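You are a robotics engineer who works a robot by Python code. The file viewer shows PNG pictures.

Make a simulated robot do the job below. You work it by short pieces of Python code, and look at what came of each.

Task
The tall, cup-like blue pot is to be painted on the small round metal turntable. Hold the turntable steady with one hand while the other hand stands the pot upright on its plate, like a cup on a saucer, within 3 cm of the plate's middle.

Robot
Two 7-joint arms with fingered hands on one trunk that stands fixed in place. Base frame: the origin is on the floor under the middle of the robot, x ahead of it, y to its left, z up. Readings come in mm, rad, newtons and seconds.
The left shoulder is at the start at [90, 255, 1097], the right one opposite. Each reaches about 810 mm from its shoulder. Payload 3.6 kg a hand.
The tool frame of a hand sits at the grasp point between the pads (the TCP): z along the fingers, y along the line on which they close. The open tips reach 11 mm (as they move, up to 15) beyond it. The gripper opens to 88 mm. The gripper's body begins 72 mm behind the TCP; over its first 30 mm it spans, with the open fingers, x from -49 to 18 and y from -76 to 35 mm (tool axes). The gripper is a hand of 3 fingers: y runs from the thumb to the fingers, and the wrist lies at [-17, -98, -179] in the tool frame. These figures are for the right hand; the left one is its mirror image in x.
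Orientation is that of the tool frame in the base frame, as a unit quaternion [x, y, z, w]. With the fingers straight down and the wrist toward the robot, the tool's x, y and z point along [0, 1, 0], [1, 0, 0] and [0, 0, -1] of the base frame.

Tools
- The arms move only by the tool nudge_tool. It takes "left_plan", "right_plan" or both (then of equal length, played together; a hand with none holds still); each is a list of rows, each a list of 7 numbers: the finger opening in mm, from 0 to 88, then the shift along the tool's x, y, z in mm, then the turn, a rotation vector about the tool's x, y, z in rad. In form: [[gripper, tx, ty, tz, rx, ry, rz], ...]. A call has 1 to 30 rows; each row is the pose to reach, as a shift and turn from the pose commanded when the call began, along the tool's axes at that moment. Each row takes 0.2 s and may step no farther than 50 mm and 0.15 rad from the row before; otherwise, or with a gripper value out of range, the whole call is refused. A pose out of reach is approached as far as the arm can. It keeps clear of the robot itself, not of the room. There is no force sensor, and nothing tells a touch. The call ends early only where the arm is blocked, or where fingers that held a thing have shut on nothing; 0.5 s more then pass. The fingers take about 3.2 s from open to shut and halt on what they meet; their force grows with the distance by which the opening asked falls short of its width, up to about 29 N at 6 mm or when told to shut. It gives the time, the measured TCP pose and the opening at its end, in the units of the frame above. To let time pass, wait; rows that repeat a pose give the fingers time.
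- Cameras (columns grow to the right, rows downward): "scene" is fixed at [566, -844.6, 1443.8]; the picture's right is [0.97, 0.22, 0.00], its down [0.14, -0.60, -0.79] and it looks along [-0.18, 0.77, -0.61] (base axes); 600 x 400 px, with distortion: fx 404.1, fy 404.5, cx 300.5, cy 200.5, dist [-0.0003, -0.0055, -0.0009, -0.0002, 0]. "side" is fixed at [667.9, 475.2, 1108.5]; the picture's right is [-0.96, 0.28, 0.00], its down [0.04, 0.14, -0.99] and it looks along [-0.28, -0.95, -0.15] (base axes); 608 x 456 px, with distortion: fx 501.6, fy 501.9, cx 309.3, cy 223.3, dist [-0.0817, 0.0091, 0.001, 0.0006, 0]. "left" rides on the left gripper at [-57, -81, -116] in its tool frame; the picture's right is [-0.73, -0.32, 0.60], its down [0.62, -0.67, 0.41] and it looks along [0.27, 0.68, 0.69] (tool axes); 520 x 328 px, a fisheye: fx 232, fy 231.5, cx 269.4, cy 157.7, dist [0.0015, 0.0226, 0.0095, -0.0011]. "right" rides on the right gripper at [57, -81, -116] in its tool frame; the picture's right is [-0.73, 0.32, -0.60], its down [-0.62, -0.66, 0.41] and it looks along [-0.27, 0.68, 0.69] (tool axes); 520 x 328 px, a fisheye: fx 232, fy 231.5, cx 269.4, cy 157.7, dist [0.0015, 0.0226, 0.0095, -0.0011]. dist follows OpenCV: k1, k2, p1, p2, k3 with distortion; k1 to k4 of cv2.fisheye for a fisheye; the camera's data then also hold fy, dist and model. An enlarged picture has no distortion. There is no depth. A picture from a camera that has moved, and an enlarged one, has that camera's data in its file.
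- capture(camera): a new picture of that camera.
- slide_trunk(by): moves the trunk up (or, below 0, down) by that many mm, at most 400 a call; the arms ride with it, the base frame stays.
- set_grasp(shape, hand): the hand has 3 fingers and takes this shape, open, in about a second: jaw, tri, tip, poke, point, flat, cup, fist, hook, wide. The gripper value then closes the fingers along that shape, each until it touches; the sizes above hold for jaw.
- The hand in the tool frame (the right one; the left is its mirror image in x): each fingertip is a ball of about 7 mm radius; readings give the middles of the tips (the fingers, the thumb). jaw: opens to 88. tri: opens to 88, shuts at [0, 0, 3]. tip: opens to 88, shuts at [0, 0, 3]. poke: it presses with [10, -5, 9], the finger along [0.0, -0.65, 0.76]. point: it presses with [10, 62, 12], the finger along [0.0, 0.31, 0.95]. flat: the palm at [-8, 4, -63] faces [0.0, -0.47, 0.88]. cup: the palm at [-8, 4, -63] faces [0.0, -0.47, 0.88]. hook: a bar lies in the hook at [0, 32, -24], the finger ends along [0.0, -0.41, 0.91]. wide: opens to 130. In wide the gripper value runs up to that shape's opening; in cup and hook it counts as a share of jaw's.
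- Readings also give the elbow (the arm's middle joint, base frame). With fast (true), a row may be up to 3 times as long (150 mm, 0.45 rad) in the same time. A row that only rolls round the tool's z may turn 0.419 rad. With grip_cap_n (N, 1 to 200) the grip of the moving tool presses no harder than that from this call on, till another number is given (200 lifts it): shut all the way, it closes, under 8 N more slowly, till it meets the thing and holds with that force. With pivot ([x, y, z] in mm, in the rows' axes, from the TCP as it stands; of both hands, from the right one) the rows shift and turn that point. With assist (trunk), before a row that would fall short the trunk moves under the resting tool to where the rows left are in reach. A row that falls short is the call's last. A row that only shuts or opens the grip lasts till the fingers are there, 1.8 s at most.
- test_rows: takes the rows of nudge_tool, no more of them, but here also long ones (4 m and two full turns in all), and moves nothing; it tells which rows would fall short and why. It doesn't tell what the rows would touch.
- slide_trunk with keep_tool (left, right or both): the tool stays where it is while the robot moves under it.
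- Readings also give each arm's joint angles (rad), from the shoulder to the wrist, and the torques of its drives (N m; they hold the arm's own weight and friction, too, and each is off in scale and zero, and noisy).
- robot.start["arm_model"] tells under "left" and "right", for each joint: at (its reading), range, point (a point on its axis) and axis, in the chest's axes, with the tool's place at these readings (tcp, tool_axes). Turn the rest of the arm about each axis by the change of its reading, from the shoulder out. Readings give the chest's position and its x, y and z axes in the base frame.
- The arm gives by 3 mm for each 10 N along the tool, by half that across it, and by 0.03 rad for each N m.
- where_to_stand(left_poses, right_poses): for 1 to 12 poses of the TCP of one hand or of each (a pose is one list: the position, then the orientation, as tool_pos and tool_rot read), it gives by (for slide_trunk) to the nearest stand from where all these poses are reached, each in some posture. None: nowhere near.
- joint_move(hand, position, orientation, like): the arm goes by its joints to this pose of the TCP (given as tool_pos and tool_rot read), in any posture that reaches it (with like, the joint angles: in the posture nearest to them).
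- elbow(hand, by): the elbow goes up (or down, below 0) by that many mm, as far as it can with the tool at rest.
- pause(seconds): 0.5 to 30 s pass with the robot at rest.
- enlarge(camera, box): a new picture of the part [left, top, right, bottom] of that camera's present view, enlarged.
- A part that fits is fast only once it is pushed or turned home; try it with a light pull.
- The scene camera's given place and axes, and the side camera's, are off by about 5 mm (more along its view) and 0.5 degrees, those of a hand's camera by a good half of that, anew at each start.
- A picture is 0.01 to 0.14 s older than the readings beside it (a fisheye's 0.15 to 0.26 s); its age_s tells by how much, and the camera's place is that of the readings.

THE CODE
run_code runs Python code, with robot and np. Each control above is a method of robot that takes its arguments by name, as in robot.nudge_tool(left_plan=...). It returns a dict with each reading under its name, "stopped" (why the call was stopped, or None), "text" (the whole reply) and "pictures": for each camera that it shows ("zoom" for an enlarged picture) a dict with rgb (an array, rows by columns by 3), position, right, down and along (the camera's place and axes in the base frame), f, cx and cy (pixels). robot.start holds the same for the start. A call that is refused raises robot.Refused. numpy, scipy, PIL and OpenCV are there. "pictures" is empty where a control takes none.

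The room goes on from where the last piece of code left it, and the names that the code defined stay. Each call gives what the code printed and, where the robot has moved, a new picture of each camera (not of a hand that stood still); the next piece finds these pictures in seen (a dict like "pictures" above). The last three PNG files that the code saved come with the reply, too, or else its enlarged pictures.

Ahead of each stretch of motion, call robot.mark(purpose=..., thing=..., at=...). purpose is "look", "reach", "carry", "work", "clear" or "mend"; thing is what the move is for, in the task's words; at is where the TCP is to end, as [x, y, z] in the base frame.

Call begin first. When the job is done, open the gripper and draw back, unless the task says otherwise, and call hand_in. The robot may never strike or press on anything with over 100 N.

Request:
begin()

```text
The code runs in /workdir/runs/start0.
time_s: 0.0
left_tool_pos: [473.9, -63.9, 1197.1]
left_tool_rot: [0.707, 0.708, 0.0, -0.001]
left_width: 87.6
left_shape: jaw
left_fingertips: [[-10.1, 50.7, 3.2], [9.6, 49.9, 3.3], [-0.1, -51.4, 0.9]]
left_joint angles: [2.161, -0.075, -1.073, 1.393, 1.21, -2.016, 1.325]
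left_joint torques: [8.98, 0.29, 5.93, -0.57, -0.71, 0.07, 0.2]
left_elbow: [368.7, 205.9, 1231.9]
right_tool_pos: [334.1, -464.6, 1100.0]
right_tool_rot: [0.708, 0.706, -0.001, 0.0]
right_width: 87.7
right_shape: jaw
right_fingertips: [[10.5, 51.7, 2.3], [-10.1, 50.8, 2.4], [-0.8, -50.3, 1.1]]
right_joint angles: [0.014, 1.314, 1.166, 2.204, 1.623, -1.941, 0.422]
right_joint torques: [2.83, 10.35, 3.24, -0.74, -0.2, 0.43, 0.03]
right_elbow: [91.0, -563.1, 1040.3]
trunk travel left (down, up): [-241.0, 516.0]
chest position: [74.3, -0.8, 1098.4]
chest axes: [[0.9828, 0.0001, -0.1849], [0.0002, 1.0, 0.0016], [0.1849, -0.0016, 0.9828]]
at 0 s; pictures: scene, right, left, side
```

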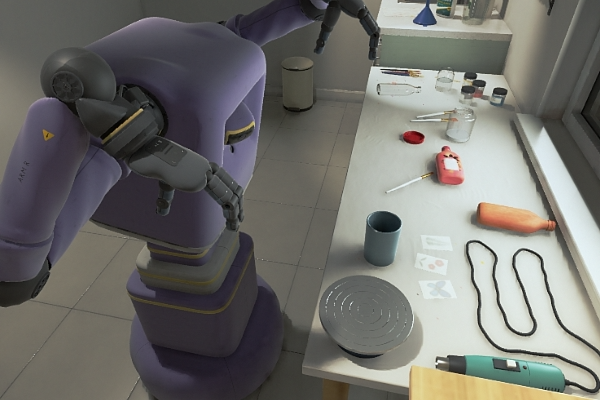

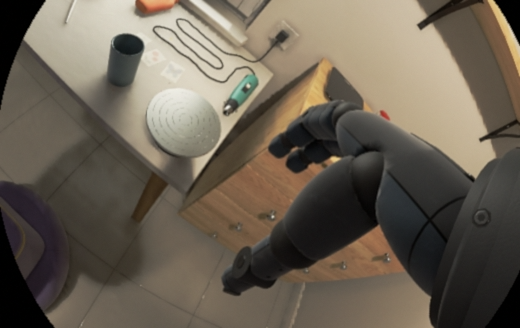

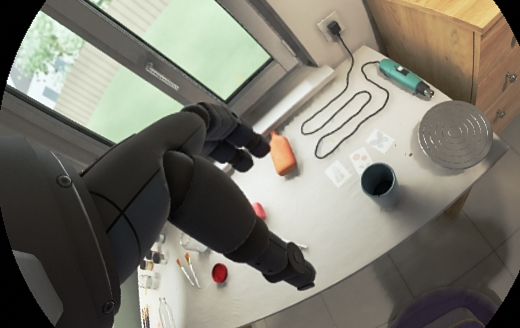

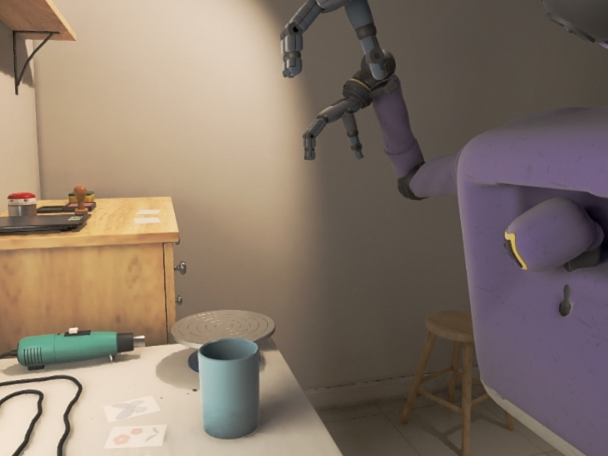

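```python
import json
print(robot.start.keys())
print(json.dumps(robot.start['arm_model'],default=lambda o:np.array(o).tolist()))
for k,p in robot.start['pictures'].items():
    print(k,{a:(b if a!='rgb' else b.shape) for a,b in p.items()})
z1=robot.enlarge(camera='scene',box=[300,195,450,375])
z2=robot.enlarge(camera='side',box=[150,295,300,450])
print(z1['text']); print(z2['text'])
for z in (z1,z2):
    print({a:(b if a!='rgb' else b.shape) for a,b in z['pictures']['zoom'].items()})
```

```text
dict_keys(['stopped', 'text', 'time_s', 'left_tool_pos', 'left_tool_rot', 'left_width', 'left_shape', 'left_fingertips', 'left_joint angles', 'left_joint torques', 'left_elbow', 'right_tool_pos', 'right_tool_rot', 'right_width', 'right_shape', 'right_fingertips', 'right_joint angles', 'right_joint torques', 'right_elbow', 'trunk travel left (down, up)', 'chest position', 'chest axes', 'pictures', 'arm_model'])
{"left": {"at": [2.16002, -0.07592, -1.0732, 1.39277, 1.20934, -2.01533, 1.32523], "range": [[-1.15192, 2.96706], [-0.40143, 2.56563], [-2.56563, 2.56563], [0.03491, 2.51327], [-2.86234, 2.86234], [-2.00713, 2.00713], [-3.00197, 3.00197]], "point": [[16.5, 188.3, 0.1], [16.5, 256.4, 0.0], [93.9, 249.3, 52.1], [265.2, 207.4, 184.3], [274.9, 129.1, 240.1], [241.5, -42.2, 328.9], [282.2, -42.3, 291.9]], "axis": [[-0.0003, -1.0, 0.0016], [-0.5583, 0.0015, 0.8296], [-0.8272, 0.0752, -0.5569], [0.4605, -0.4773, -0.7484], [0.1705, 0.875, -0.4531], [-0.6521, -0.2445, -0.7176], [-0.7403, 0.0009, 0.6723]], "slides": [false, false, false, false, false, false, false], "tcp": [371.0, -59.2, 171.4], "tool_axes": [[-0.0003, 1.0, -0.0017], [0.9824, 0.0006, 0.1866], [0.1866, -0.0016, -0.9824]]}, "right": {"at": [0.01344, 1.31371, 1.16518, 2.20383, 1.62298, -1.94063, 0.42237], "range": [[-1.15192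, 2.96706], [-0.40143, 2.56563], [-2.56563, 2.56563], [0.03491, 2.51327], [-2.86234, 2.86234], [-2.00713, 2.00713], [-3.00197, 3.00197]], "point": [[16.4, -184.8, 0.7], [16.3, -252.9, 0.8], [16.7, -343.4, -22.8], [28.6, -561.5, -51.9], [63.3, -552.8, 37.9], [122.8, -477.3, 208.6], [163.5, -477.4, 171.6]], "axis": [[-0.0003, -1.0, 0.0016], [-0.9999, 0.0003, -0.0165], [0.0039, -0.9675, -0.2527], [-0.9251, -0.0995, 0.3666], [0.3039, 0.3852, 0.8714], [0.2759, -0.911, 0.3065], [0.7404, -0.0019, -0.6722]], "slides": [false, false, false, false, false, false, false], "tcp": [252.3, -461.0, 51.0], "tool_axes": [[-0.0004, 1.0, -0.0033], [0.9824, 0.001, 0.1868], [0.1868, -0.0031, -0.9824]]}}
scene {'position': array([ 566. , -844.6, 1443.8]), 'right': array([0.9746, 0.2241, 0.    ]), 'down': array([ 0.1368, -0.5951, -0.7919]), 'along': array([-0.1775,  0.7718, -0.6106]), 'f': 404.1, 'cx': 300.5, 'cy': 200.5, 'fy': 404.5, 'dist': array([-0.0003, -0.0055, -0.0009, -0.0002,  0.    ]), 'model': 'radial', 'age_s': 0.042, 'rgb': (400, 600, 3)}
right {'position': array([ 253.2, -405.9, 1215.4]), 'right': array([ 0.3197, -0.7348,  0.5982]), 'down': array([-0.6655, -0.6235, -0.4103]), 'along': array([ 0.6745, -0.267 , -0.6884]), 'f': 232.0, 'cx': 269.4, 'cy': 157.7, 'fy': 231.5, 'dist': array([ 0.0015,  0.0226,  0.0095, -0.0011]), 'model': 'fisheye', 'age_s': 0.223, 'rgb': (328, 520, 3)}
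left {'position': array([ 393.8, -120.6, 1311.8]), 'right': array([-0.3193, -0.7334, -0.6001]), 'down': array([-0.6653,  0.6245, -0.4092]), 'along': array([ 0.6749,  0.2686, -0.6873]), 'f': 232.0, 'cx': 269.4, 'cy': 157.7, 'fy': 231.5, 'dist': array([ 0.0015,  0.0226,  0.0095, -0.0011]), 'model': 'fisheye', 'age_s': 0.185, 'rgb': (328, 520, 3)}
side {'position': array([ 667.9,  475.2, 1108.5]), 'right': array([-0.9589,  0.2838,  0.    ]), 'down': array([ 0.0417,  0.1408, -0.9892]), 'along': array([-0.2807, -0.9485, -0.1469]), 'f': 501.6, 'cx': 309.3, 'cy': 223.3, 'fy': 501.9, 'dist': array([-0.0817,  0.0091,  0.001 ,  0.0006,  0.    ]), 'model': 'radial', 'age_s': 0.031, 'rgb': (456, 608, 3)}
2.20 times; it has an f, cx and cy of its own
2.83 times; it has an f, cx and cy of its own
{'position': array([ 566. , -844.6, 1443.8]), 'right': array([0.9746, 0.2241, 0.    ]), 'down': array([ 0.1368, -0.5951, -0.7919]), 'along': array([-0.1775,  0.7718, -0.6106]), 'f': 887.6, 'cx': 135.9, 'cy': 11.9, 'age_s': 0.042, 'rgb': (396, 600, 3)}
{'position': array([ 667.9,  475.2, 1108.5]), 'right': array([-0.9589,  0.2838,  0.    ]), 'down': array([ 0.0417,  0.1408, -0.9892]), 'along': array([-0.2807, -0.9485, -0.1469]), 'f': 1421.4, 'cx': 548.7, 'cy': -203.5, 'age_s': 0.031, 'rgb': (454, 608, 3)}
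at 0 s; pictures: 002_zoom.png, 003_zoom.png
```

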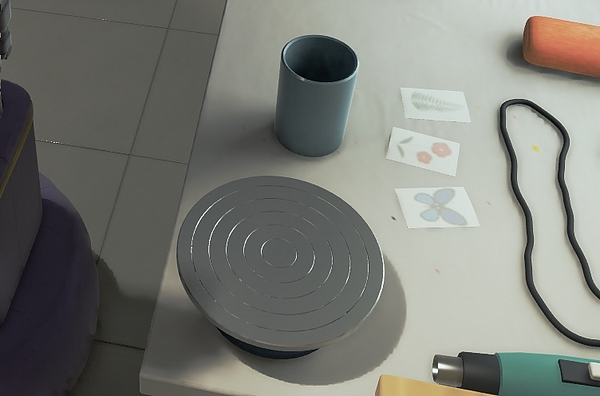

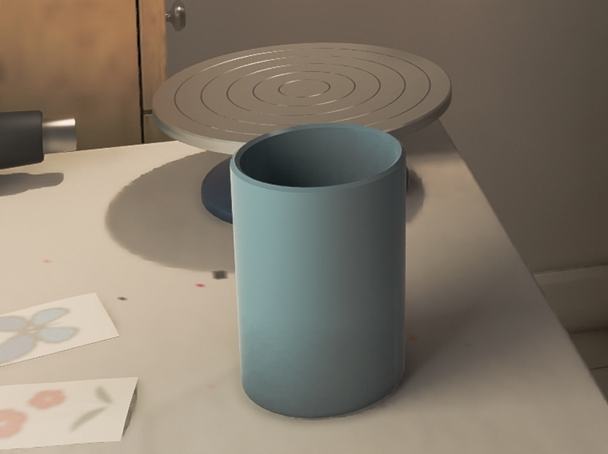

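```python
import cv2
from PIL import Image, ImageDraw
from scipy.spatial.transform import Rotation as R
from scipy.optimize import least_squares
def ray(p,u,v):
    fx=p['f'];fy=p.get('fy',fx)
    K=np.array([[fx,0,p['cx']],[0,fy,p['cy']],[0,0,1.]])
    pt=np.array([[[u,v]]],float)
    if p.get('model')=='fisheye': n=cv2.fisheye.undistortPoints(pt,K,np.array(p['dist'],float))[0,0]
    elif 'dist' in p: n=cv2.undistortPoints(pt,K,np.array(p['dist'],float))[0,0]
    else: n=np.array([(u-p['cx'])/fx,(v-p['cy'])/fy])
    d=n[0]*np.array(p['right'])+n[1]*np.array(p['down'])+np.array(p['along'])
    return np.array(p['position'],float),d/np.linalg.norm(d)
def proj(p,X):
    X=np.atleast_2d(np.array(X,float))-np.array(p['position'])
    C=np.stack([X@np.array(p['right']),X@np.array(p['down']),X@np.array(p['along'])],1)
    fx=p['f'];fy=p.get('fy',fx)
    K=np.array([[fx,0,p['cx']],[0,fy,p['cy']],[0,0,1.]])
    if p.get('model')=='fisheye':
        r=np.hypot(C[:,0],C[:,1]);th=np.arctan2(r,C[:,2]);k=p['dist']
        td=th*(1+k[0]*th**2+k[1]*th**4+k[2]*th**6+k[3]*th**8)
        return np.stack([fx*td*C[:,0]/r+p['cx'],fy*td*C[:,1]/r+p['cy']],1)
    return cv2.projectPoints(C,np.zeros(3),np.zeros(3),K,np.array(p.get('dist',np.zeros(5)),float))[0][:,0]
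def tri(rs):
    A=np.zeros((3,3));b=np.zeros(3)
    for o,d in rs:
        M=np.eye(3)-np.outer(d,d);A+=M;b+=M@o
    X=np.linalg.solve(A,b)
    return X,[float(np.linalg.norm(np.cross(X-o,d))) for o,d in rs]
def onz(p,u,v,z):
    o,d=ray(p,u,v);return o+d*(z-o[2])/d[2]
np.set_printoptions(precision=3,suppress=True)
A=z1['pictures']['zoom'];B=z2['pictures']['zoom'];S=robot.start['pictures']
print('plate',tri([ray(A,279.5,253),ray(B,304,88)]))
print('potrim',tri([ray(A,319.5,58.5),ray(B,317,158)]))
zz={}
for n,c,b in [('sp','scene',[350,205,420,275]),('st','scene',[310,265,425,365]),('dt','side',[162,300,282,390]),('l','left',[350,90,500,215]),('r','right',[95,20,240,170]),('dp','side',[170,330,290,445])]:
    zz[n]=robot.enlarge(camera=c,box=b)['pictures']['zoom']
def sv(ims,name):
    h=max(i.shape[0] for i in ims)
    Image.fromarray(np.hstack([np.pad(i,((0,h-i.shape[0]),(0,0),(0,0))) for i in ims])).save(name)
sv([zz['sp']['rgb'],zz['st']['rgb']],'a.png');sv([zz['dt']['rgb'],zz['dp']['rgb']],'b.png');sv([zz['l']['rgb'],zz['r']['rgb']],'c.png')
for n in zz: print(n,zz[n]['rgb'].shape)
```

```text
plate (array([ 578.046, -348.925,  810.847]), [1.2502823505009517, 1.250282350500943])
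potrim (array([ 594.889, -134.478,  855.173]), [0.6652642360854455, 0.6652642360854272])
sp (396, 600, 3)
st (396, 600, 3)
dt (454, 608, 3)
l (520, 520, 3)
r (520, 520, 3)
dp (454, 608, 3)
at 0 s; pictures: a.png, b.png, c.png
```

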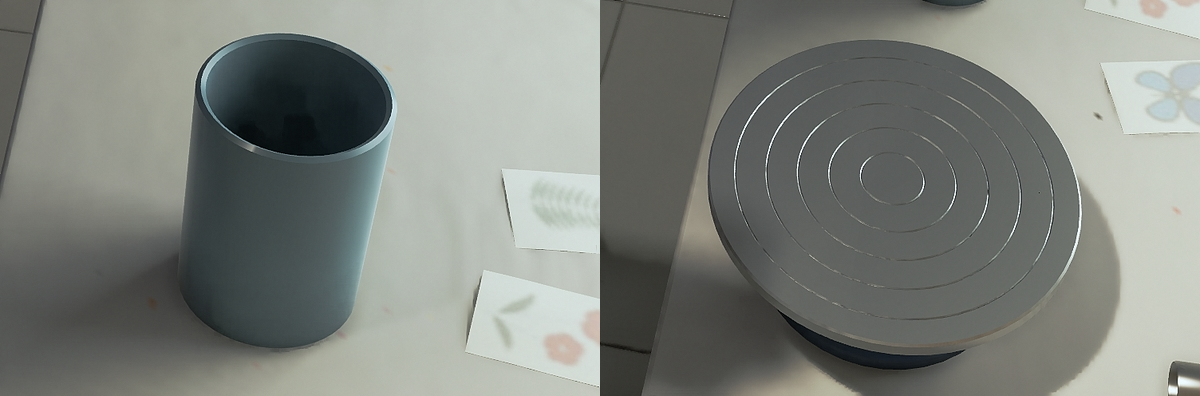

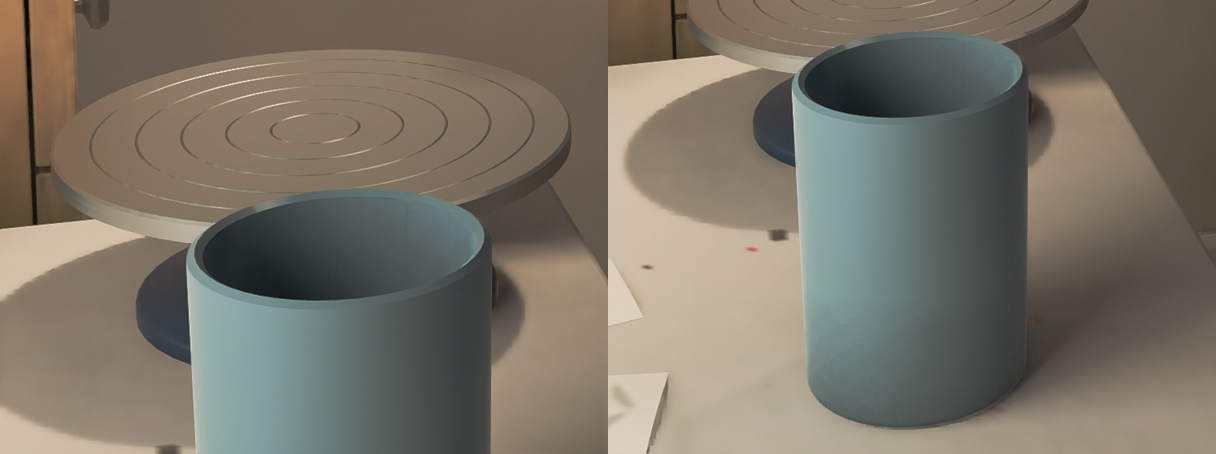

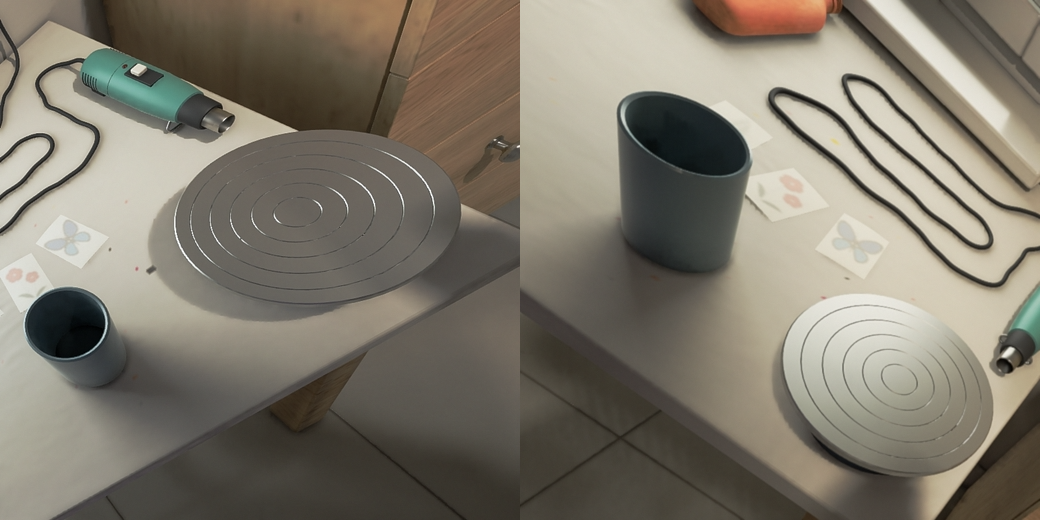

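```python
print('plate',tri([ray(zz['st'],292.5,178),ray(zz['dt'],315,128.5),ray(zz['l'],298,212),ray(zz['r'],379,379)]))
print('plate hand cams',tri([ray(zz['l'],298,212),ray(zz['r'],379,379)]))
print('rim',tri([ray(zz['sp'],296,96),ray(zz['dt'],339,247),ray(zz['l'],66,324),ray(zz['r'],164,133)]))
def circ(c,r,n=120):
    t=np.linspace(0,2*np.pi,n);return np.array(c)+r*np.stack([np.cos(t),np.sin(t),0*t],1)
def fitc(obs,x0):
    def f(x):
        out=[]
        for p,pts in obs:
            P=proj(p,circ(x[:3],x[3],2000))
            for q in pts: out.append(np.min(np.linalg.norm(P-q,axis=1))/p['f']*700)
        return out
    s=least_squares(f,x0,diff_step=1e-4);return s.x,np.round(s.fun,1)
print('plate',fitc([(zz['st'],[(109,165),(270,40),(480,213),(320,342),(160,270)]),(zz['dt'],[(52,157),(330,49),(570,118),(150,216)]),(zz['l'],[(174,222),(320,130),(461,208),(310,303)]),(zz['r'],[(262,360),(345,294),(473,410),(395,472)])],[578,-349,811,90]))
print('rim',fitc([(zz['sp'],[(195,90),(290,33),(397,104),(300,162)]),(zz['dt'],[(187,258),(360,189),(491,240),(310,308)]),(zz['l'],[(23,322),(64,287),(108,328),(68,361)]),(zz['r'],[(97,112),(135,91),(231,157),(195,176)])],[595,-134,855,38]))
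print('potbottom',fitc([(zz['sp'],[(181,295),(215,333),(275,349),(330,335)]),(zz['dp'],[(201,392),(240,419),(295,427),(370,412),(412,383)]),(zz['r'],[(105,238),(140,264),(178,271),(208,262)])],[595,-134,745,38]))
print('ttbase',fitc([(zz['st'],[(185,320),(220,351),(290,369),(350,358)]),(zz['dt'],[(136,315),(150,343),(190,365)])],[578,-349,745,58]))
for z in (740,745,750):
  print(z,[onz(S['scene'],u,v,z) for u,v in [(302,366),(371,67),(436,364),(408,388)]])
print('cabinet corner',tri([ray(S['scene'],411,366),ray(S['side'],178,231)]))
```

```text
plate (array([ 576.007, -348.525,  809.796]), [3.001548215933444, 1.2157716876696367, 2.523582508566839, 1.9825714187703711])
plate hand cams (array([ 572.441, -348.069,  812.158]), [0.3707091851546062, 0.3707091851546327])
rim (array([ 592.614, -134.774,  854.96 ]), [2.2957570927676323, 2.4899761370015807, 3.8924552221731705, 3.8142161424644594])
plate (array([ 574.741, -348.27 ,  810.397,   87.953]), array([3.5, 0.8, 4.1, 0.3, 5.7, 1.3, 0.1, 1.6, 0.2, 1.8, 1.7, 2.1, 1.2,
       2.8, 0.6, 0.7, 1.1]))
rim (array([ 592.058, -134.473,  856.347,   38.44 ]), array([1. , 0.6, 2.7, 1.6, 3.2, 0.2, 2.6, 0.5, 3.4, 0.1, 2.5, 0.9, 2.3,
       0.2, 1.3, 3. ]))
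potbottom (array([ 593.281, -133.588,  754.253,   39.339]), array([1. , 1.3, 1.9, 1.4, 0.3, 0.1, 0.1, 0.8, 1.8, 1.2, 1. , 0.8, 1.4]))
ttbase (array([ 578.477, -351.147,  747.841,   60.26 ]), array([0.2, 0.4, 0.5, 0.3, 0.1, 0.2, 0.1]))
740 [array([ 477.331, -446.543,  740.   ]), array([ 460.017, 1183.866,  740.   ]), array([ 721.071, -386.617,  740.   ]), array([ 670.839, -445.302,  740.   ])]
745 [array([ 477.961, -449.371,  745.   ]), array([ 460.77 , 1169.455,  745.   ]), array([ 719.97, -389.87,  745.  ]), array([ 670.095, -448.138,  745.   ])]
750 [array([ 478.59 , -452.199,  750.   ]), array([ 461.523, 1155.044,  750.   ]), array([ 718.868, -393.124,  750.   ]), array([ 669.35 , -450.975,  750.   ])]
cabinet corner (array([ 641.865, -532.649,  948.653]), [1.135371705679159, 1.135371705679315])
at 0 s; pictures: none, as the robot has not moved
```

```python
POT=np.array([592.5,-134.5,855.]);PL=np.array([575.,-348.5,810.])
R0=np.array([[0,1,0],[1,0,0],[0,0,-1.]]).T
def ori(yaw,tilt,roll=0):
    # yaw: heading, tilt: 0 fingers down .. 90 fingers level; roll about tool z
    return R.from_euler('z',yaw,degrees=True).as_matrix()@R.from_euler('y',-tilt,degrees=True).as_matrix()@R0@R.from_euler('z',roll,degrees=True).as_matrix()
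def pose(p,M): return [float(v) for v in p]+[float(v) for v in R.from_matrix(M).as_quat()]
for yaw,tilt,roll in [(-50,0,0),(-50,15,0),(-50,30,0),(-70,45,90),(-70,45,-90),(-80,70,-90),(-80,70,90),(-30,60,90),(-30,60,-90)]:
    M=ori(yaw,tilt,roll)
    r=robot.where_to_stand(left_poses=[pose(POT+[0,0,-30],M),pose(PL+[0,0,75],M),pose(PL+[0,0,105],M)])
    print('L',yaw,tilt,roll,M[:,1],r['text'])
for yaw,tilt,roll in [(0,90,0),(0,70,0),(30,70,0),(45,70,0),(45,80,0),(30,90,180),(0,90,180)]:
    M=ori(yaw,tilt,roll);d=np.array([np.cos(np.radians(yaw)),np.sin(np.radians(yaw)),0])
    r=robot.where_to_stand(right_poses=[pose(PL-d*75+[0,0,-4],M),pose(PL-d*130+[0,0,-4],M)])
    print('R',yaw,tilt,roll,r['text'])
```

```text
L -50 0 0 [ 0.643 -0.766  0.   ] by: None
L -50 15 0 [ 0.621 -0.74   0.259] by: None
L -50 30 0 [ 0.557 -0.663  0.5  ] by: None
L -70 45 90 [-0.94  -0.342  0.   ] by: None
L -70 45 -90 [0.94  0.342 0.   ] by: None
L -80 70 -90 [0.985 0.174 0.   ] by: None
L -80 70 90 [-0.985 -0.174  0.   ] by: None
L -30 60 90 [-0.5   -0.866  0.   ] by: None
L -30 60 -90 [0.5   0.866 0.   ] by: None
R 0 90 0 by: 0.0
R 0 70 0 by: 0.0
R 30 70 0 by: 0.0
R 45 70 0 by: -100.0
R 45 80 0 by: -100.0
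R 30 90 180 by: 0.0
R 0 90 180 by: 0.0
at 0 s; pictures: scene, side
```

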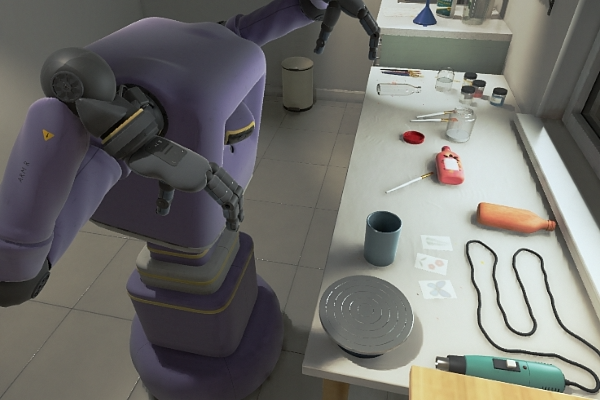

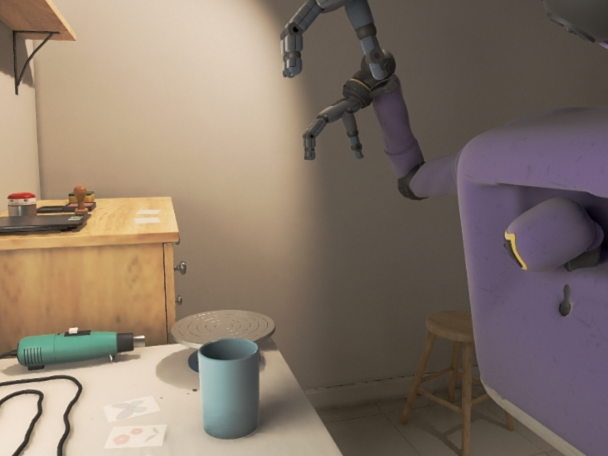

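```python
import time
t=time.time()
def u(a): return np.array([np.cos(np.radians(a)),np.sin(np.radians(a)),0])
for yaw,tilt,roll in [(-50,45,0),(-60,45,0),(-60,30,0),(-80,90,-90),(-90,80,-90),(-100,80,-90),(-20,90,90)]:
    M=ori(yaw,tilt,roll)
    print('Lpot',yaw,tilt,roll,robot.where_to_stand(left_poses=[pose(PL+[0,0,75],M)])['text'])
for ang in (120,135,150):
  for yaw,tilt,roll in [(-45,90,0),(-60,75,0),(-45,70,0),(-60,60,0),(-60,45,0),(-50,20,0),(-50,90,180),(-70,90,180)]:
    M=ori(yaw,tilt,roll)
    print('Lrim',ang,yaw,tilt,roll,robot.where_to_stand(left_poses=[pose(PL+u(ang)*76+[0,0,-4],M)])['text'])
for yaw,tilt,roll in [(0,0,0),(0,15,0),(0,30,0),(30,20,0),(0,30,90),(30,45,90),(30,70,90),(45,80,90)]:
    M=ori(yaw,tilt,roll)
    r=robot.where_to_stand(right_poses=[pose(POT+[0,0,-30],M),pose(PL+[0,0,75],M),pose(PL+[0,0,105],M)])
    print('Rpot',yaw,tilt,roll,M[:,1],r['text'])
print(time.time()-t)
```

```text
Lpot -50 45 0 by: None
Lpot -60 45 0 by: -200.0
Lpot -60 30 0 by: None
Lpot -80 90 -90 by: None
Lpot -90 80 -90 by: -200.0
Lpot -100 80 -90 by: -200.0
Lpot -20 90 90 by: None
Lrim 120 -45 90 0 by: -200.0
Lrim 120 -60 75 0 by: -200.0
Lrim 120 -45 70 0 by: -200.0
Lrim 120 -60 60 0 by: -200.0
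Lrim 120 -60 45 0 by: -200.0
Lrim 120 -50 20 0 by: -200.0
Lrim 120 -50 90 180 by: -200.0
Lrim 120 -70 90 180 by: -200.0
Lrim 135 -45 90 0 by: -200.0
Lrim 135 -60 75 0 by: -200.0
Lrim 135 -45 70 0 by: -200.0
Lrim 135 -60 60 0 by: -200.0
Lrim 135 -60 45 0 by: -200.0
Lrim 135 -50 20 0 by: -200.0
Lrim 135 -50 90 180 by: -200.0
Lrim 135 -70 90 180 by: -200.0
Lrim 150 -45 90 0 by: -200.0
Lrim 150 -60 75 0 by: -200.0
Lrim 150 -45 70 0 by: -200.0
Lrim 150 -60 60 0 by: -200.0
Lrim 150 -60 45 0 by: -200.0
Lrim 150 -50 20 0 by: -200.0
Lrim 150 -50 90 180 by: -100.0
Lrim 150 -70 90 180 by: -200.0
Rpot 0 0 0 [1. 0. 0.] by: 0.0
Rpot 0 15 0 [0.966 0.    0.259] by: 0.0
Rpot 0 30 0 [0.866 0.    0.5  ] by: 0.0
Rpot 30 20 0 [0.814 0.47  0.342] by: 0.0
Rpot 0 30 90 [ 0. -1.  0.] by: 0.0
Rpot 30 45 90 [ 0.5   -0.866  0.   ] by: 0.0
Rpot 30 70 90 [ 0.5   -0.866  0.   ] by: 0.0
Rpot 45 80 90 [ 0.707 -0.707  0.   ] by: 0.0
4.682521820068359
at 0 s; pictures: scene, side
```

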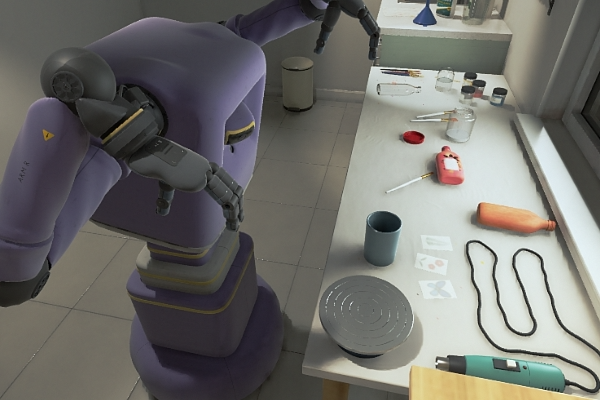

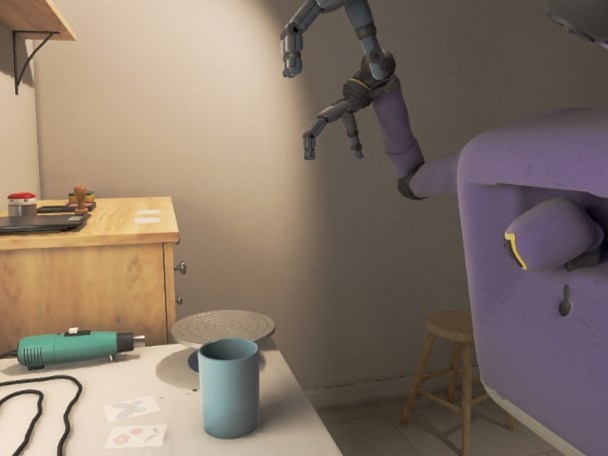

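```python
AM=robot.start['arm_model']
def fk(side,q,st):
    m=AM[side];Rm=np.eye(3);t=np.zeros(3);pts=[]
    for i in range(7):
        a=np.array(m['axis'][i]);a=a/np.linalg.norm(a);p=np.array(m['point'][i])
        pts.append(Rm@p+t)
        Ri=R.from_rotvec(a*(q[i]-m['at'][i])).as_matrix()
        t=t+Rm@(p-Ri@p);Rm=Rm@Ri
    tcp=Rm@np.array(m['tcp'])+t;T=Rm@np.array(m['tool_axes']).T
    C=np.array(st['chest axes']).T;c=np.array(st['chest position'])
    return C@tcp+c,C@T,np.array(pts)@C.T+c
for s in ('left','right'):
    p,T,pts=fk(s,robot.start[s+'_joint angles'],robot.start);print(p,T,pts,sep='\n')
def margin(side,p,M,d):
    lo,hi=-100,200
    for i in range(6):
        mid=(lo+hi)/2
        b=robot.where_to_stand(**{side+'_poses':[pose(p+d*mid,M)]})['by']
        if b is None: hi=mid
        else: lo=mid;bb=b
    return lo,(bb if lo>-100 else None)
for yaw,tilt,roll in [(-60,45,0),(-60,60,0),(-90,80,-90),(-100,80,-90),(-110,80,-90),(-95,90,-90),(-95,65,-90)]:
    print('A',yaw,tilt,roll,margin('left',PL+[0,0,70],ori(yaw,tilt,roll),u(-60)))
for ang,yaw,tilt,roll in [(150,-45,70,0),(150,-60,75,0),(150,-60,90,0),(135,-60,80,0),(150,-50,90,180)]:
    print('B',ang,yaw,tilt,roll,margin('left',PL+u(ang)*76+[0,0,-4],ori(yaw,tilt,roll),u(-60)))
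```

```text
[ 470.561  -59.79  1198.606]
[[-0.001  1.     0.002]
 [ 1.     0.001  0.   ]
 [ 0.     0.002 -1.   ]]
[[  90.572  187.501 1095.749]
 [  90.567  255.602 1095.759]
 [ 176.238  248.512 1132.727]
 [ 368.964  206.619 1231.122]
 [ 388.788  128.267 1284.102]
 [ 372.346  -43.143 1377.34 ]
 [ 405.519  -43.154 1333.462]]
[ 331.483 -461.901 1101.478]
[[-0.001  1.     0.003]
 [ 1.     0.001 -0.002]
 [-0.002  0.003 -1.   ]]
[[  90.51  -185.599 1095.76 ]
 [  90.417 -253.7   1095.768]
 [  86.446 -344.169 1072.378]
 [  92.725 -562.232 1041.308]
 [ 143.322 -553.638 1123.227]
 [ 233.166 -478.338 1280.199]
 [ 266.37  -478.405 1236.343]]
A -60 45 0 (12.5, -200.0)
A -60 60 0 (21.875, -200.0)
A -90 80 -90 (17.1875, -200.0)
A -100 80 -90 (26.5625, -200.0)
A -110 80 -90 (21.875, -200.0)
A -95 90 -90 (21.875, -200.0)
A -95 65 -90 (12.5, -200.0)
B 150 -45 70 0 (31.25, -200.0)
B 150 -60 75 0 (59.375, -200.0)
B 150 -60 90 0 (35.9375, -200.0)
B 135 -60 80 0 (68.75, -200.0)
B 150 -50 90 180 (-1.5625, -100.0)
at 0 s; pictures: scene, side
```

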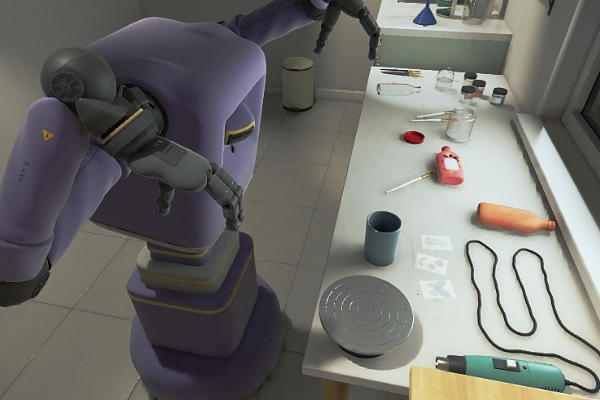

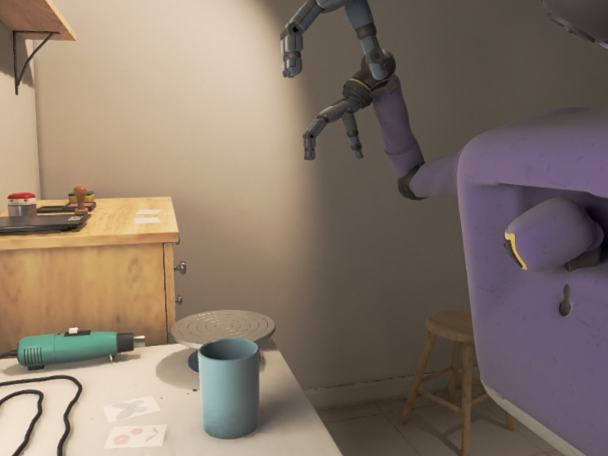

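```python
robot.mark(purpose='reach',thing='turntable',at=[334,-465,900])
st=robot.slide_trunk(by=-200)
print(st['text'])
for s in ('left','right'):
    p,T,pts=fk(s,st[s+'_joint angles'],st);print(p,pts,sep='\n')
```

```text
time_s: 3.1
left_tool_pos: [473.4, -62.3, 996.2]
left_tool_rot: [0.707, 0.707, 0.002, -0.003]
left_width: 87.6
left_shape: jaw
left_fingertips: [[-10.1, 50.7, 3.2], [9.6, 49.9, 3.3], [-0.1, -51.4, 0.9]]
left_joint angles: [2.58, -0.035, -1.131, 1.62, 1.517, -2.018, 1.625]
left_joint torques: [7.0, 1.36, 5.61, -1.91, -0.85, -0.02, 0.18]
left_elbow: [433.2, 216.4, 1072.6]
right_tool_pos: [334.4, -464.9, 898.9]
right_tool_rot: [0.707, 0.707, 0.0, -0.001]
right_width: 87.7
right_shape: jaw
right_fingertips: [[10.5, 51.7, 2.3], [-10.1, 50.8, 2.4], [-0.8, -50.3, 1.1]]
right_joint angles: [-0.246, 1.189, 1.868, 2.304, 1.871, -2.019, 0.403]
right_joint torques: [-0.8, 7.57, 2.11, -0.96, -0.28, 0.51, 0.0]
right_elbow: [116.3, -554.4, 827.5]
trunk travel left (down, up): [-41.0, 716.0]
chest position: [164.8, -1.3, 899.0]
chest axes: [[0.9069, 0.0006, -0.4213], [0.0, 1.0, 0.0016], [0.4213, -0.0014, 0.9069]]
[ 469.37   -60.093 1000.062]
[[ 179.806  187.01   892.441]
 [ 179.758  255.11   892.451]
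 [ 258.108  251.803  943.497]
 [ 433.468  217.917 1072.627]
 [ 429.902  132.509 1117.691]
 [ 371.271  -44.007 1178.899]
 [ 404.409  -43.878 1134.999]]
[ 331.225 -461.939  902.414]
[[ 179.968 -186.091  892.43 ]
 [ 179.929 -254.191  892.472]
 [ 158.158 -341.006  865.329]
 [ 116.755 -554.092  827.427]
 [ 155.031 -548.336  916.   ]
 [ 233.397 -478.429 1081.381]
 [ 266.486 -478.471 1037.443]]
at 3 s; pictures: scene, right, left, side
```

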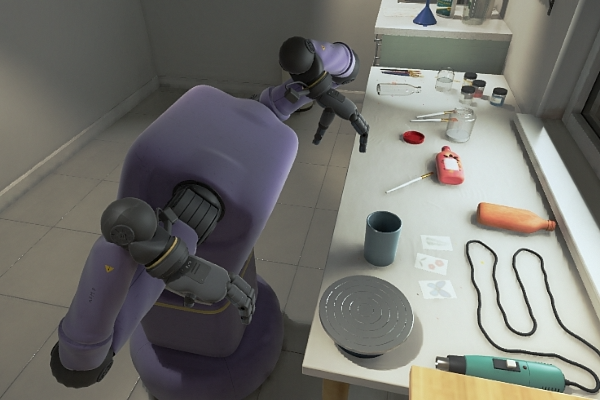

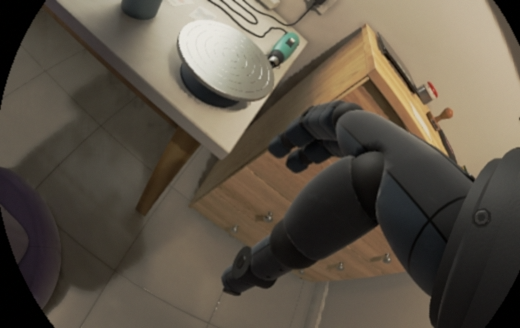

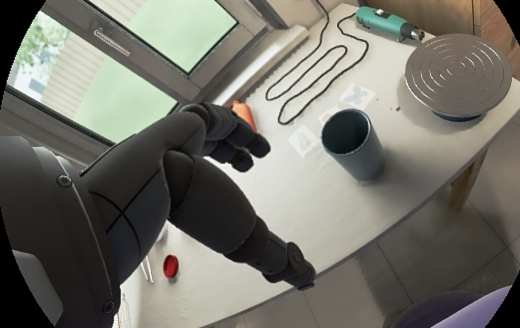

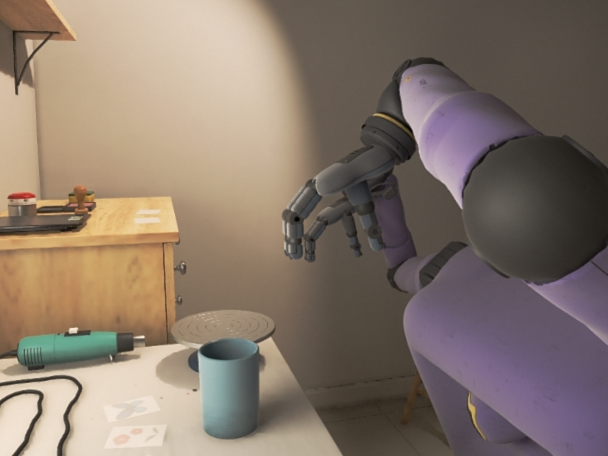

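```python
for n,c,b in [('r2','right',[165,10,285,120]),('l2','left',[395,25,518,130]),('l3','left',[305,100,400,190])]:
    zz[n]=robot.enlarge(camera=c,box=b)['pictures']['zoom']
def ov(p,curves):
    im=Image.fromarray(p['rgb'].copy());d=ImageDraw.Draw(im)
    for c in curves:
        for x,y in proj(p,c): d.ellipse([x-.7,y-.7,x+.7,y+.7],fill=(255,0,0))
    return np.array(im)
cs=[circ(PL,88,60),circ(PL-[0,0,8],88,60),[PL],circ(POT,38,40),circ(POT-[0,0,103],38,40),circ(PL-[0,0,59],59,40)]
sv([ov(zz['r2'],cs),ov(zz['l2'],cs),ov(zz['l3'],cs)],'a.png')
sv([zz['r2']['rgb'],zz['l2']['rgb'],zz['l3']['rgb']],'b.png')
```

```text
at 3 s; pictures: a.png, b.png
```

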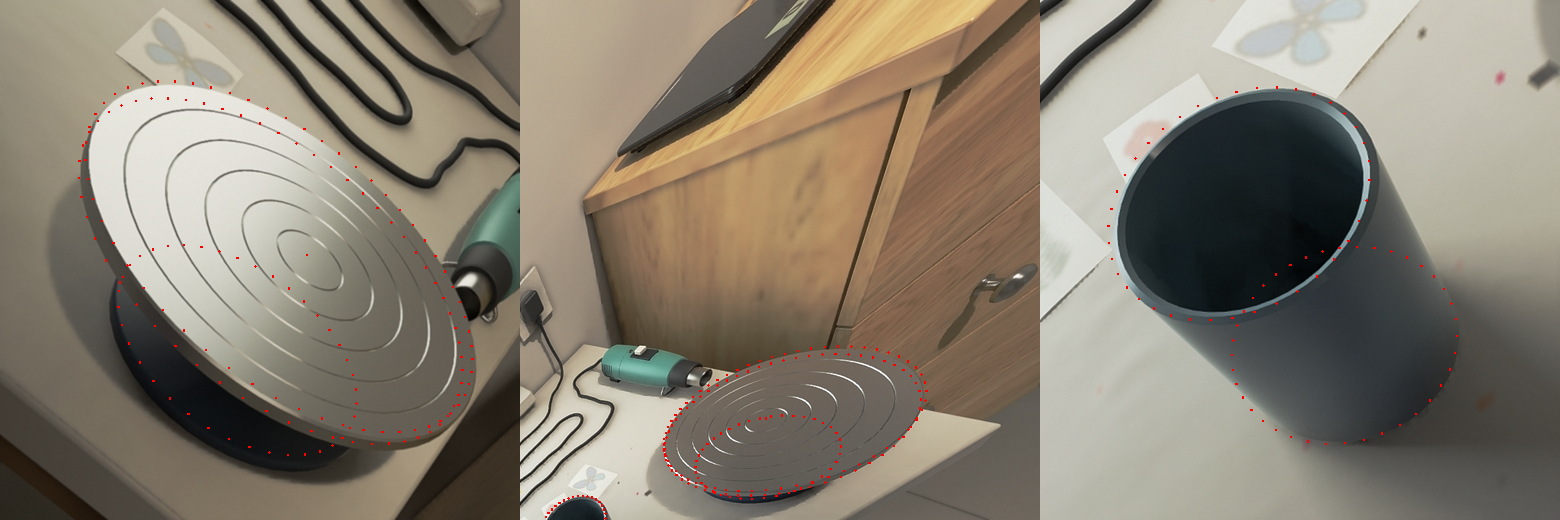

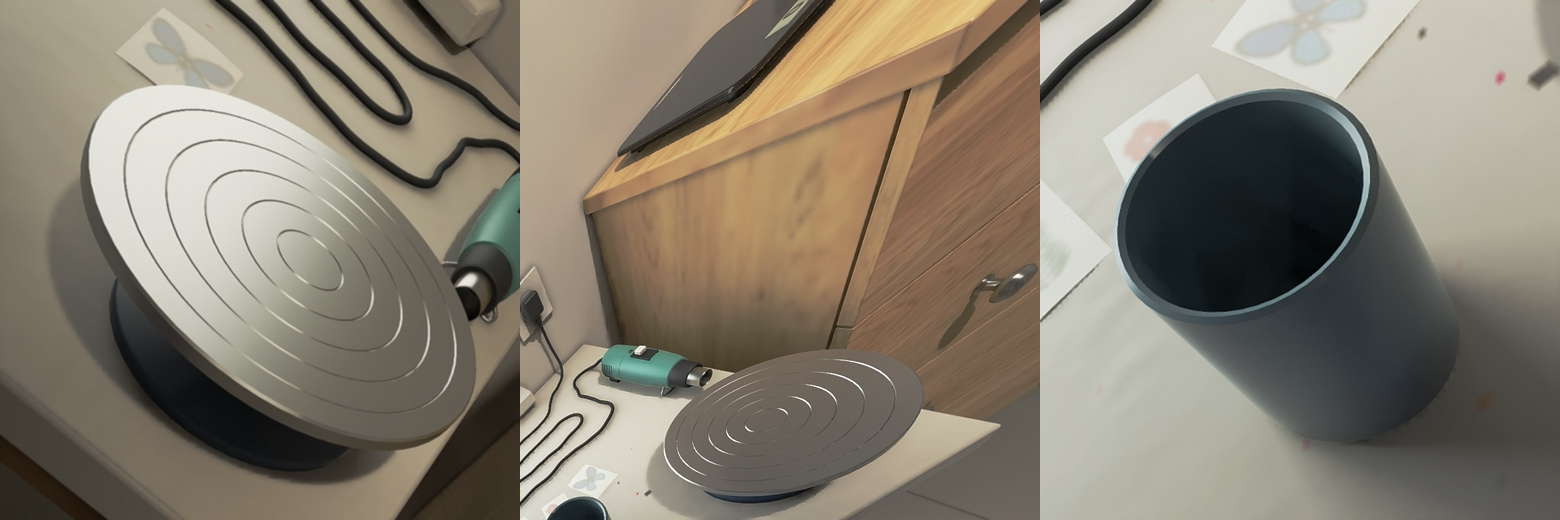

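```python
print('plate',tri([ray(zz['st'],292.5,178),ray(zz['dt'],315,128.5),ray(zz['l'],298,212),ray(zz['r'],379,379),ray(zz['r2'],310,260),ray(zz['l2'],248,420)]))
print('plate near',tri([ray(zz['r2'],310,260),ray(zz['l2'],248,420)]))
print('rim',tri([ray(zz['sp'],296,96),ray(zz['dt'],339,247),ray(zz['l'],66,324),ray(zz['r'],164,133),ray(zz['l3'],205,203)]), onz(zz['l3'],205,203,854))
print('table (butterfly)',tri([ray(A,437,206),ray(B,30,331),ray(zz['l'],71,240),ray(zz['r'],333,245),ray(zz['r2'],181,63),ray(zz['l3'],274,23)]))
from scipy.spatial.transform import Slerp
from scipy.interpolate import PchipInterpolator
def cur(st,s): return np.array(st[s+'_tool_pos'],float),R.from_quat(st[s+'_tool_rot']).as_matrix()
def rel(base,p,M,g):
    p0,M0=base
    return [float(g)]+[float(v) for v in M0.T@(np.array(p)-p0)]+[float(v) for v in R.from_matrix(M0.T@M).as_rotvec()]
def path(base,g0,wps,ns):
    # wps: (p,M,g) reached at row numbers ns; smooth through them
    ts=[0]+list(ns);V=np.array([[g0,0,0,0,0,0,0]]+[rel(base,*w) for w in wps])
    return PchipInterpolator(ts,V)(np.arange(1,ts[-1]+1)).tolist()
def steps(rows):
    a=np.vstack([np.zeros(7),rows]);Rr=R.from_rotvec(a[:,4:])
    return np.linalg.norm(np.diff(a[:,1:4],axis=0),axis=1).max(),(Rr[:-1].inv()*Rr[1:]).magnitude().max()
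cmd={s:cur(st,s) for s in ('left','right')}
for yaw0,yaw1,tilt,roll in [(-75,-100,80,-90),(-70,-95,70,-90),(-40,-60,45,0),(-45,-65,55,0)]:
    M0=ori(yaw0,tilt,roll);M1=ori(yaw1,tilt,roll);g=POT-[0,0,35]
    rows=[rel(cmd['left'],*w) for w in [(g-M0[:,2]*80+[0,0,40],M0,88),(g,M0,88),(g+[0,0,85],M0,88),(PL+[0,0,95],M1,88),(PL+[0,0,70],M1,88)]]
    print(yaw0,yaw1,tilt,roll,robot.test_rows(left_plan=rows)['text'])
for ang,yaw,tilt in [(200,20,80),(210,30,80),(215,40,80),(210,30,90),(225,45,80)]:
    M=ori(yaw,tilt);g=PL+u(ang)*75+[0,0,-4]
    rows=[rel(cmd['right'],*w) for w in [(g-u(yaw)*60,M,50),(g,M,50)]]
    print(ang,yaw,tilt,robot.test_rows(right_plan=rows)['text'])
```

```text
plate (array([ 575.55 , -349.102,  809.206]), [3.662243403454282, 1.7282089283789999, 1.795640726924145, 1.9291209779107226, 1.3340487714400733, 2.3467042800250404])
plate near (array([ 574.25 , -349.966,  808.617]), [1.1478391234854082, 1.1478391234852223])
rim (array([ 591.956, -135.554,  854.613]), [3.0086544323636137, 3.038731330285598, 2.8233647529984847, 4.270858872227596, 3.203759473603648]) [ 589.016 -137.186  854.   ]
table (butterfly) (array([ 723.904, -212.736,  749.166]), [4.874143609833711, 3.1163799062101147, 2.8740303225914623, 1.9748556249728246, 1.3504530862699766, 3.886014860239129])
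-75 -100 80 -90 every row is in reach
left fingertips at the last pose, as now bent (base frame): [[624.0, -362.0, 893.0], [624.0, -359.0, 873.0], [524.0, -341.0, 883.0]]
-70 -95 70 -90 every row is in reach
left fingertips at the last pose, as now bent (base frame): [[625.0, -359.0, 892.0], [625.0, -353.0, 873.0], [523.0, -345.0, 883.0]]
-40 -60 45 0 every row is in reach
left fingertips at the last pose, as now bent (base frame): [[585.0, -386.0, 918.0], [602.0, -376.0, 918.0], [557.0, -318.0, 847.0]]
-45 -65 55 0 every row is in reach
left fingertips at the last pose, as now bent (base frame): [[579.0, -381.0, 924.0], [597.0, -373.0, 924.0], [562.0, -323.0, 841.0]]
200 20 80 right hand would fall short: row 1, 2 (row 1: joint 4 at its end (1 is at the shoulder); short by 100.0 mm and 0.855 rad; another posture of the arm reaches the last pose; with assist the robot looks for a place from which the rows are in reach)
right fingertips at the last pose, as now bent (base frame): [[511.0, -359.0, 858.0], [518.0, -378.0, 858.0], [496.0, -376.0, 758.0]]
210 30 80 every row is in reach
right fingertips at the last pose, as now bent (base frame): [[514.0, -370.0, 858.0], [524.0, -387.0, 858.0], [502.0, -389.0, 758.0]]
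215 40 80 every row is in reach
right fingertips at the last pose, as now bent (base frame): [[515.0, -375.0, 858.0], [528.0, -390.0, 858.0], [507.0, -395.0, 758.0]]
210 30 90 every row is in reach
right fingertips at the last pose, as now bent (base frame): [[507.0, -374.0, 859.0], [517.0, -392.0, 859.0], [510.0, -384.0, 757.0]]
225 45 80 every row is in reach
right fingertips at the last pose, as now bent (base frame): [[522.0, -385.0, 858.0], [536.0, -399.0, 858.0], [515.0, -406.0, 758.0]]
at 3 s; pictures: scene, side
```

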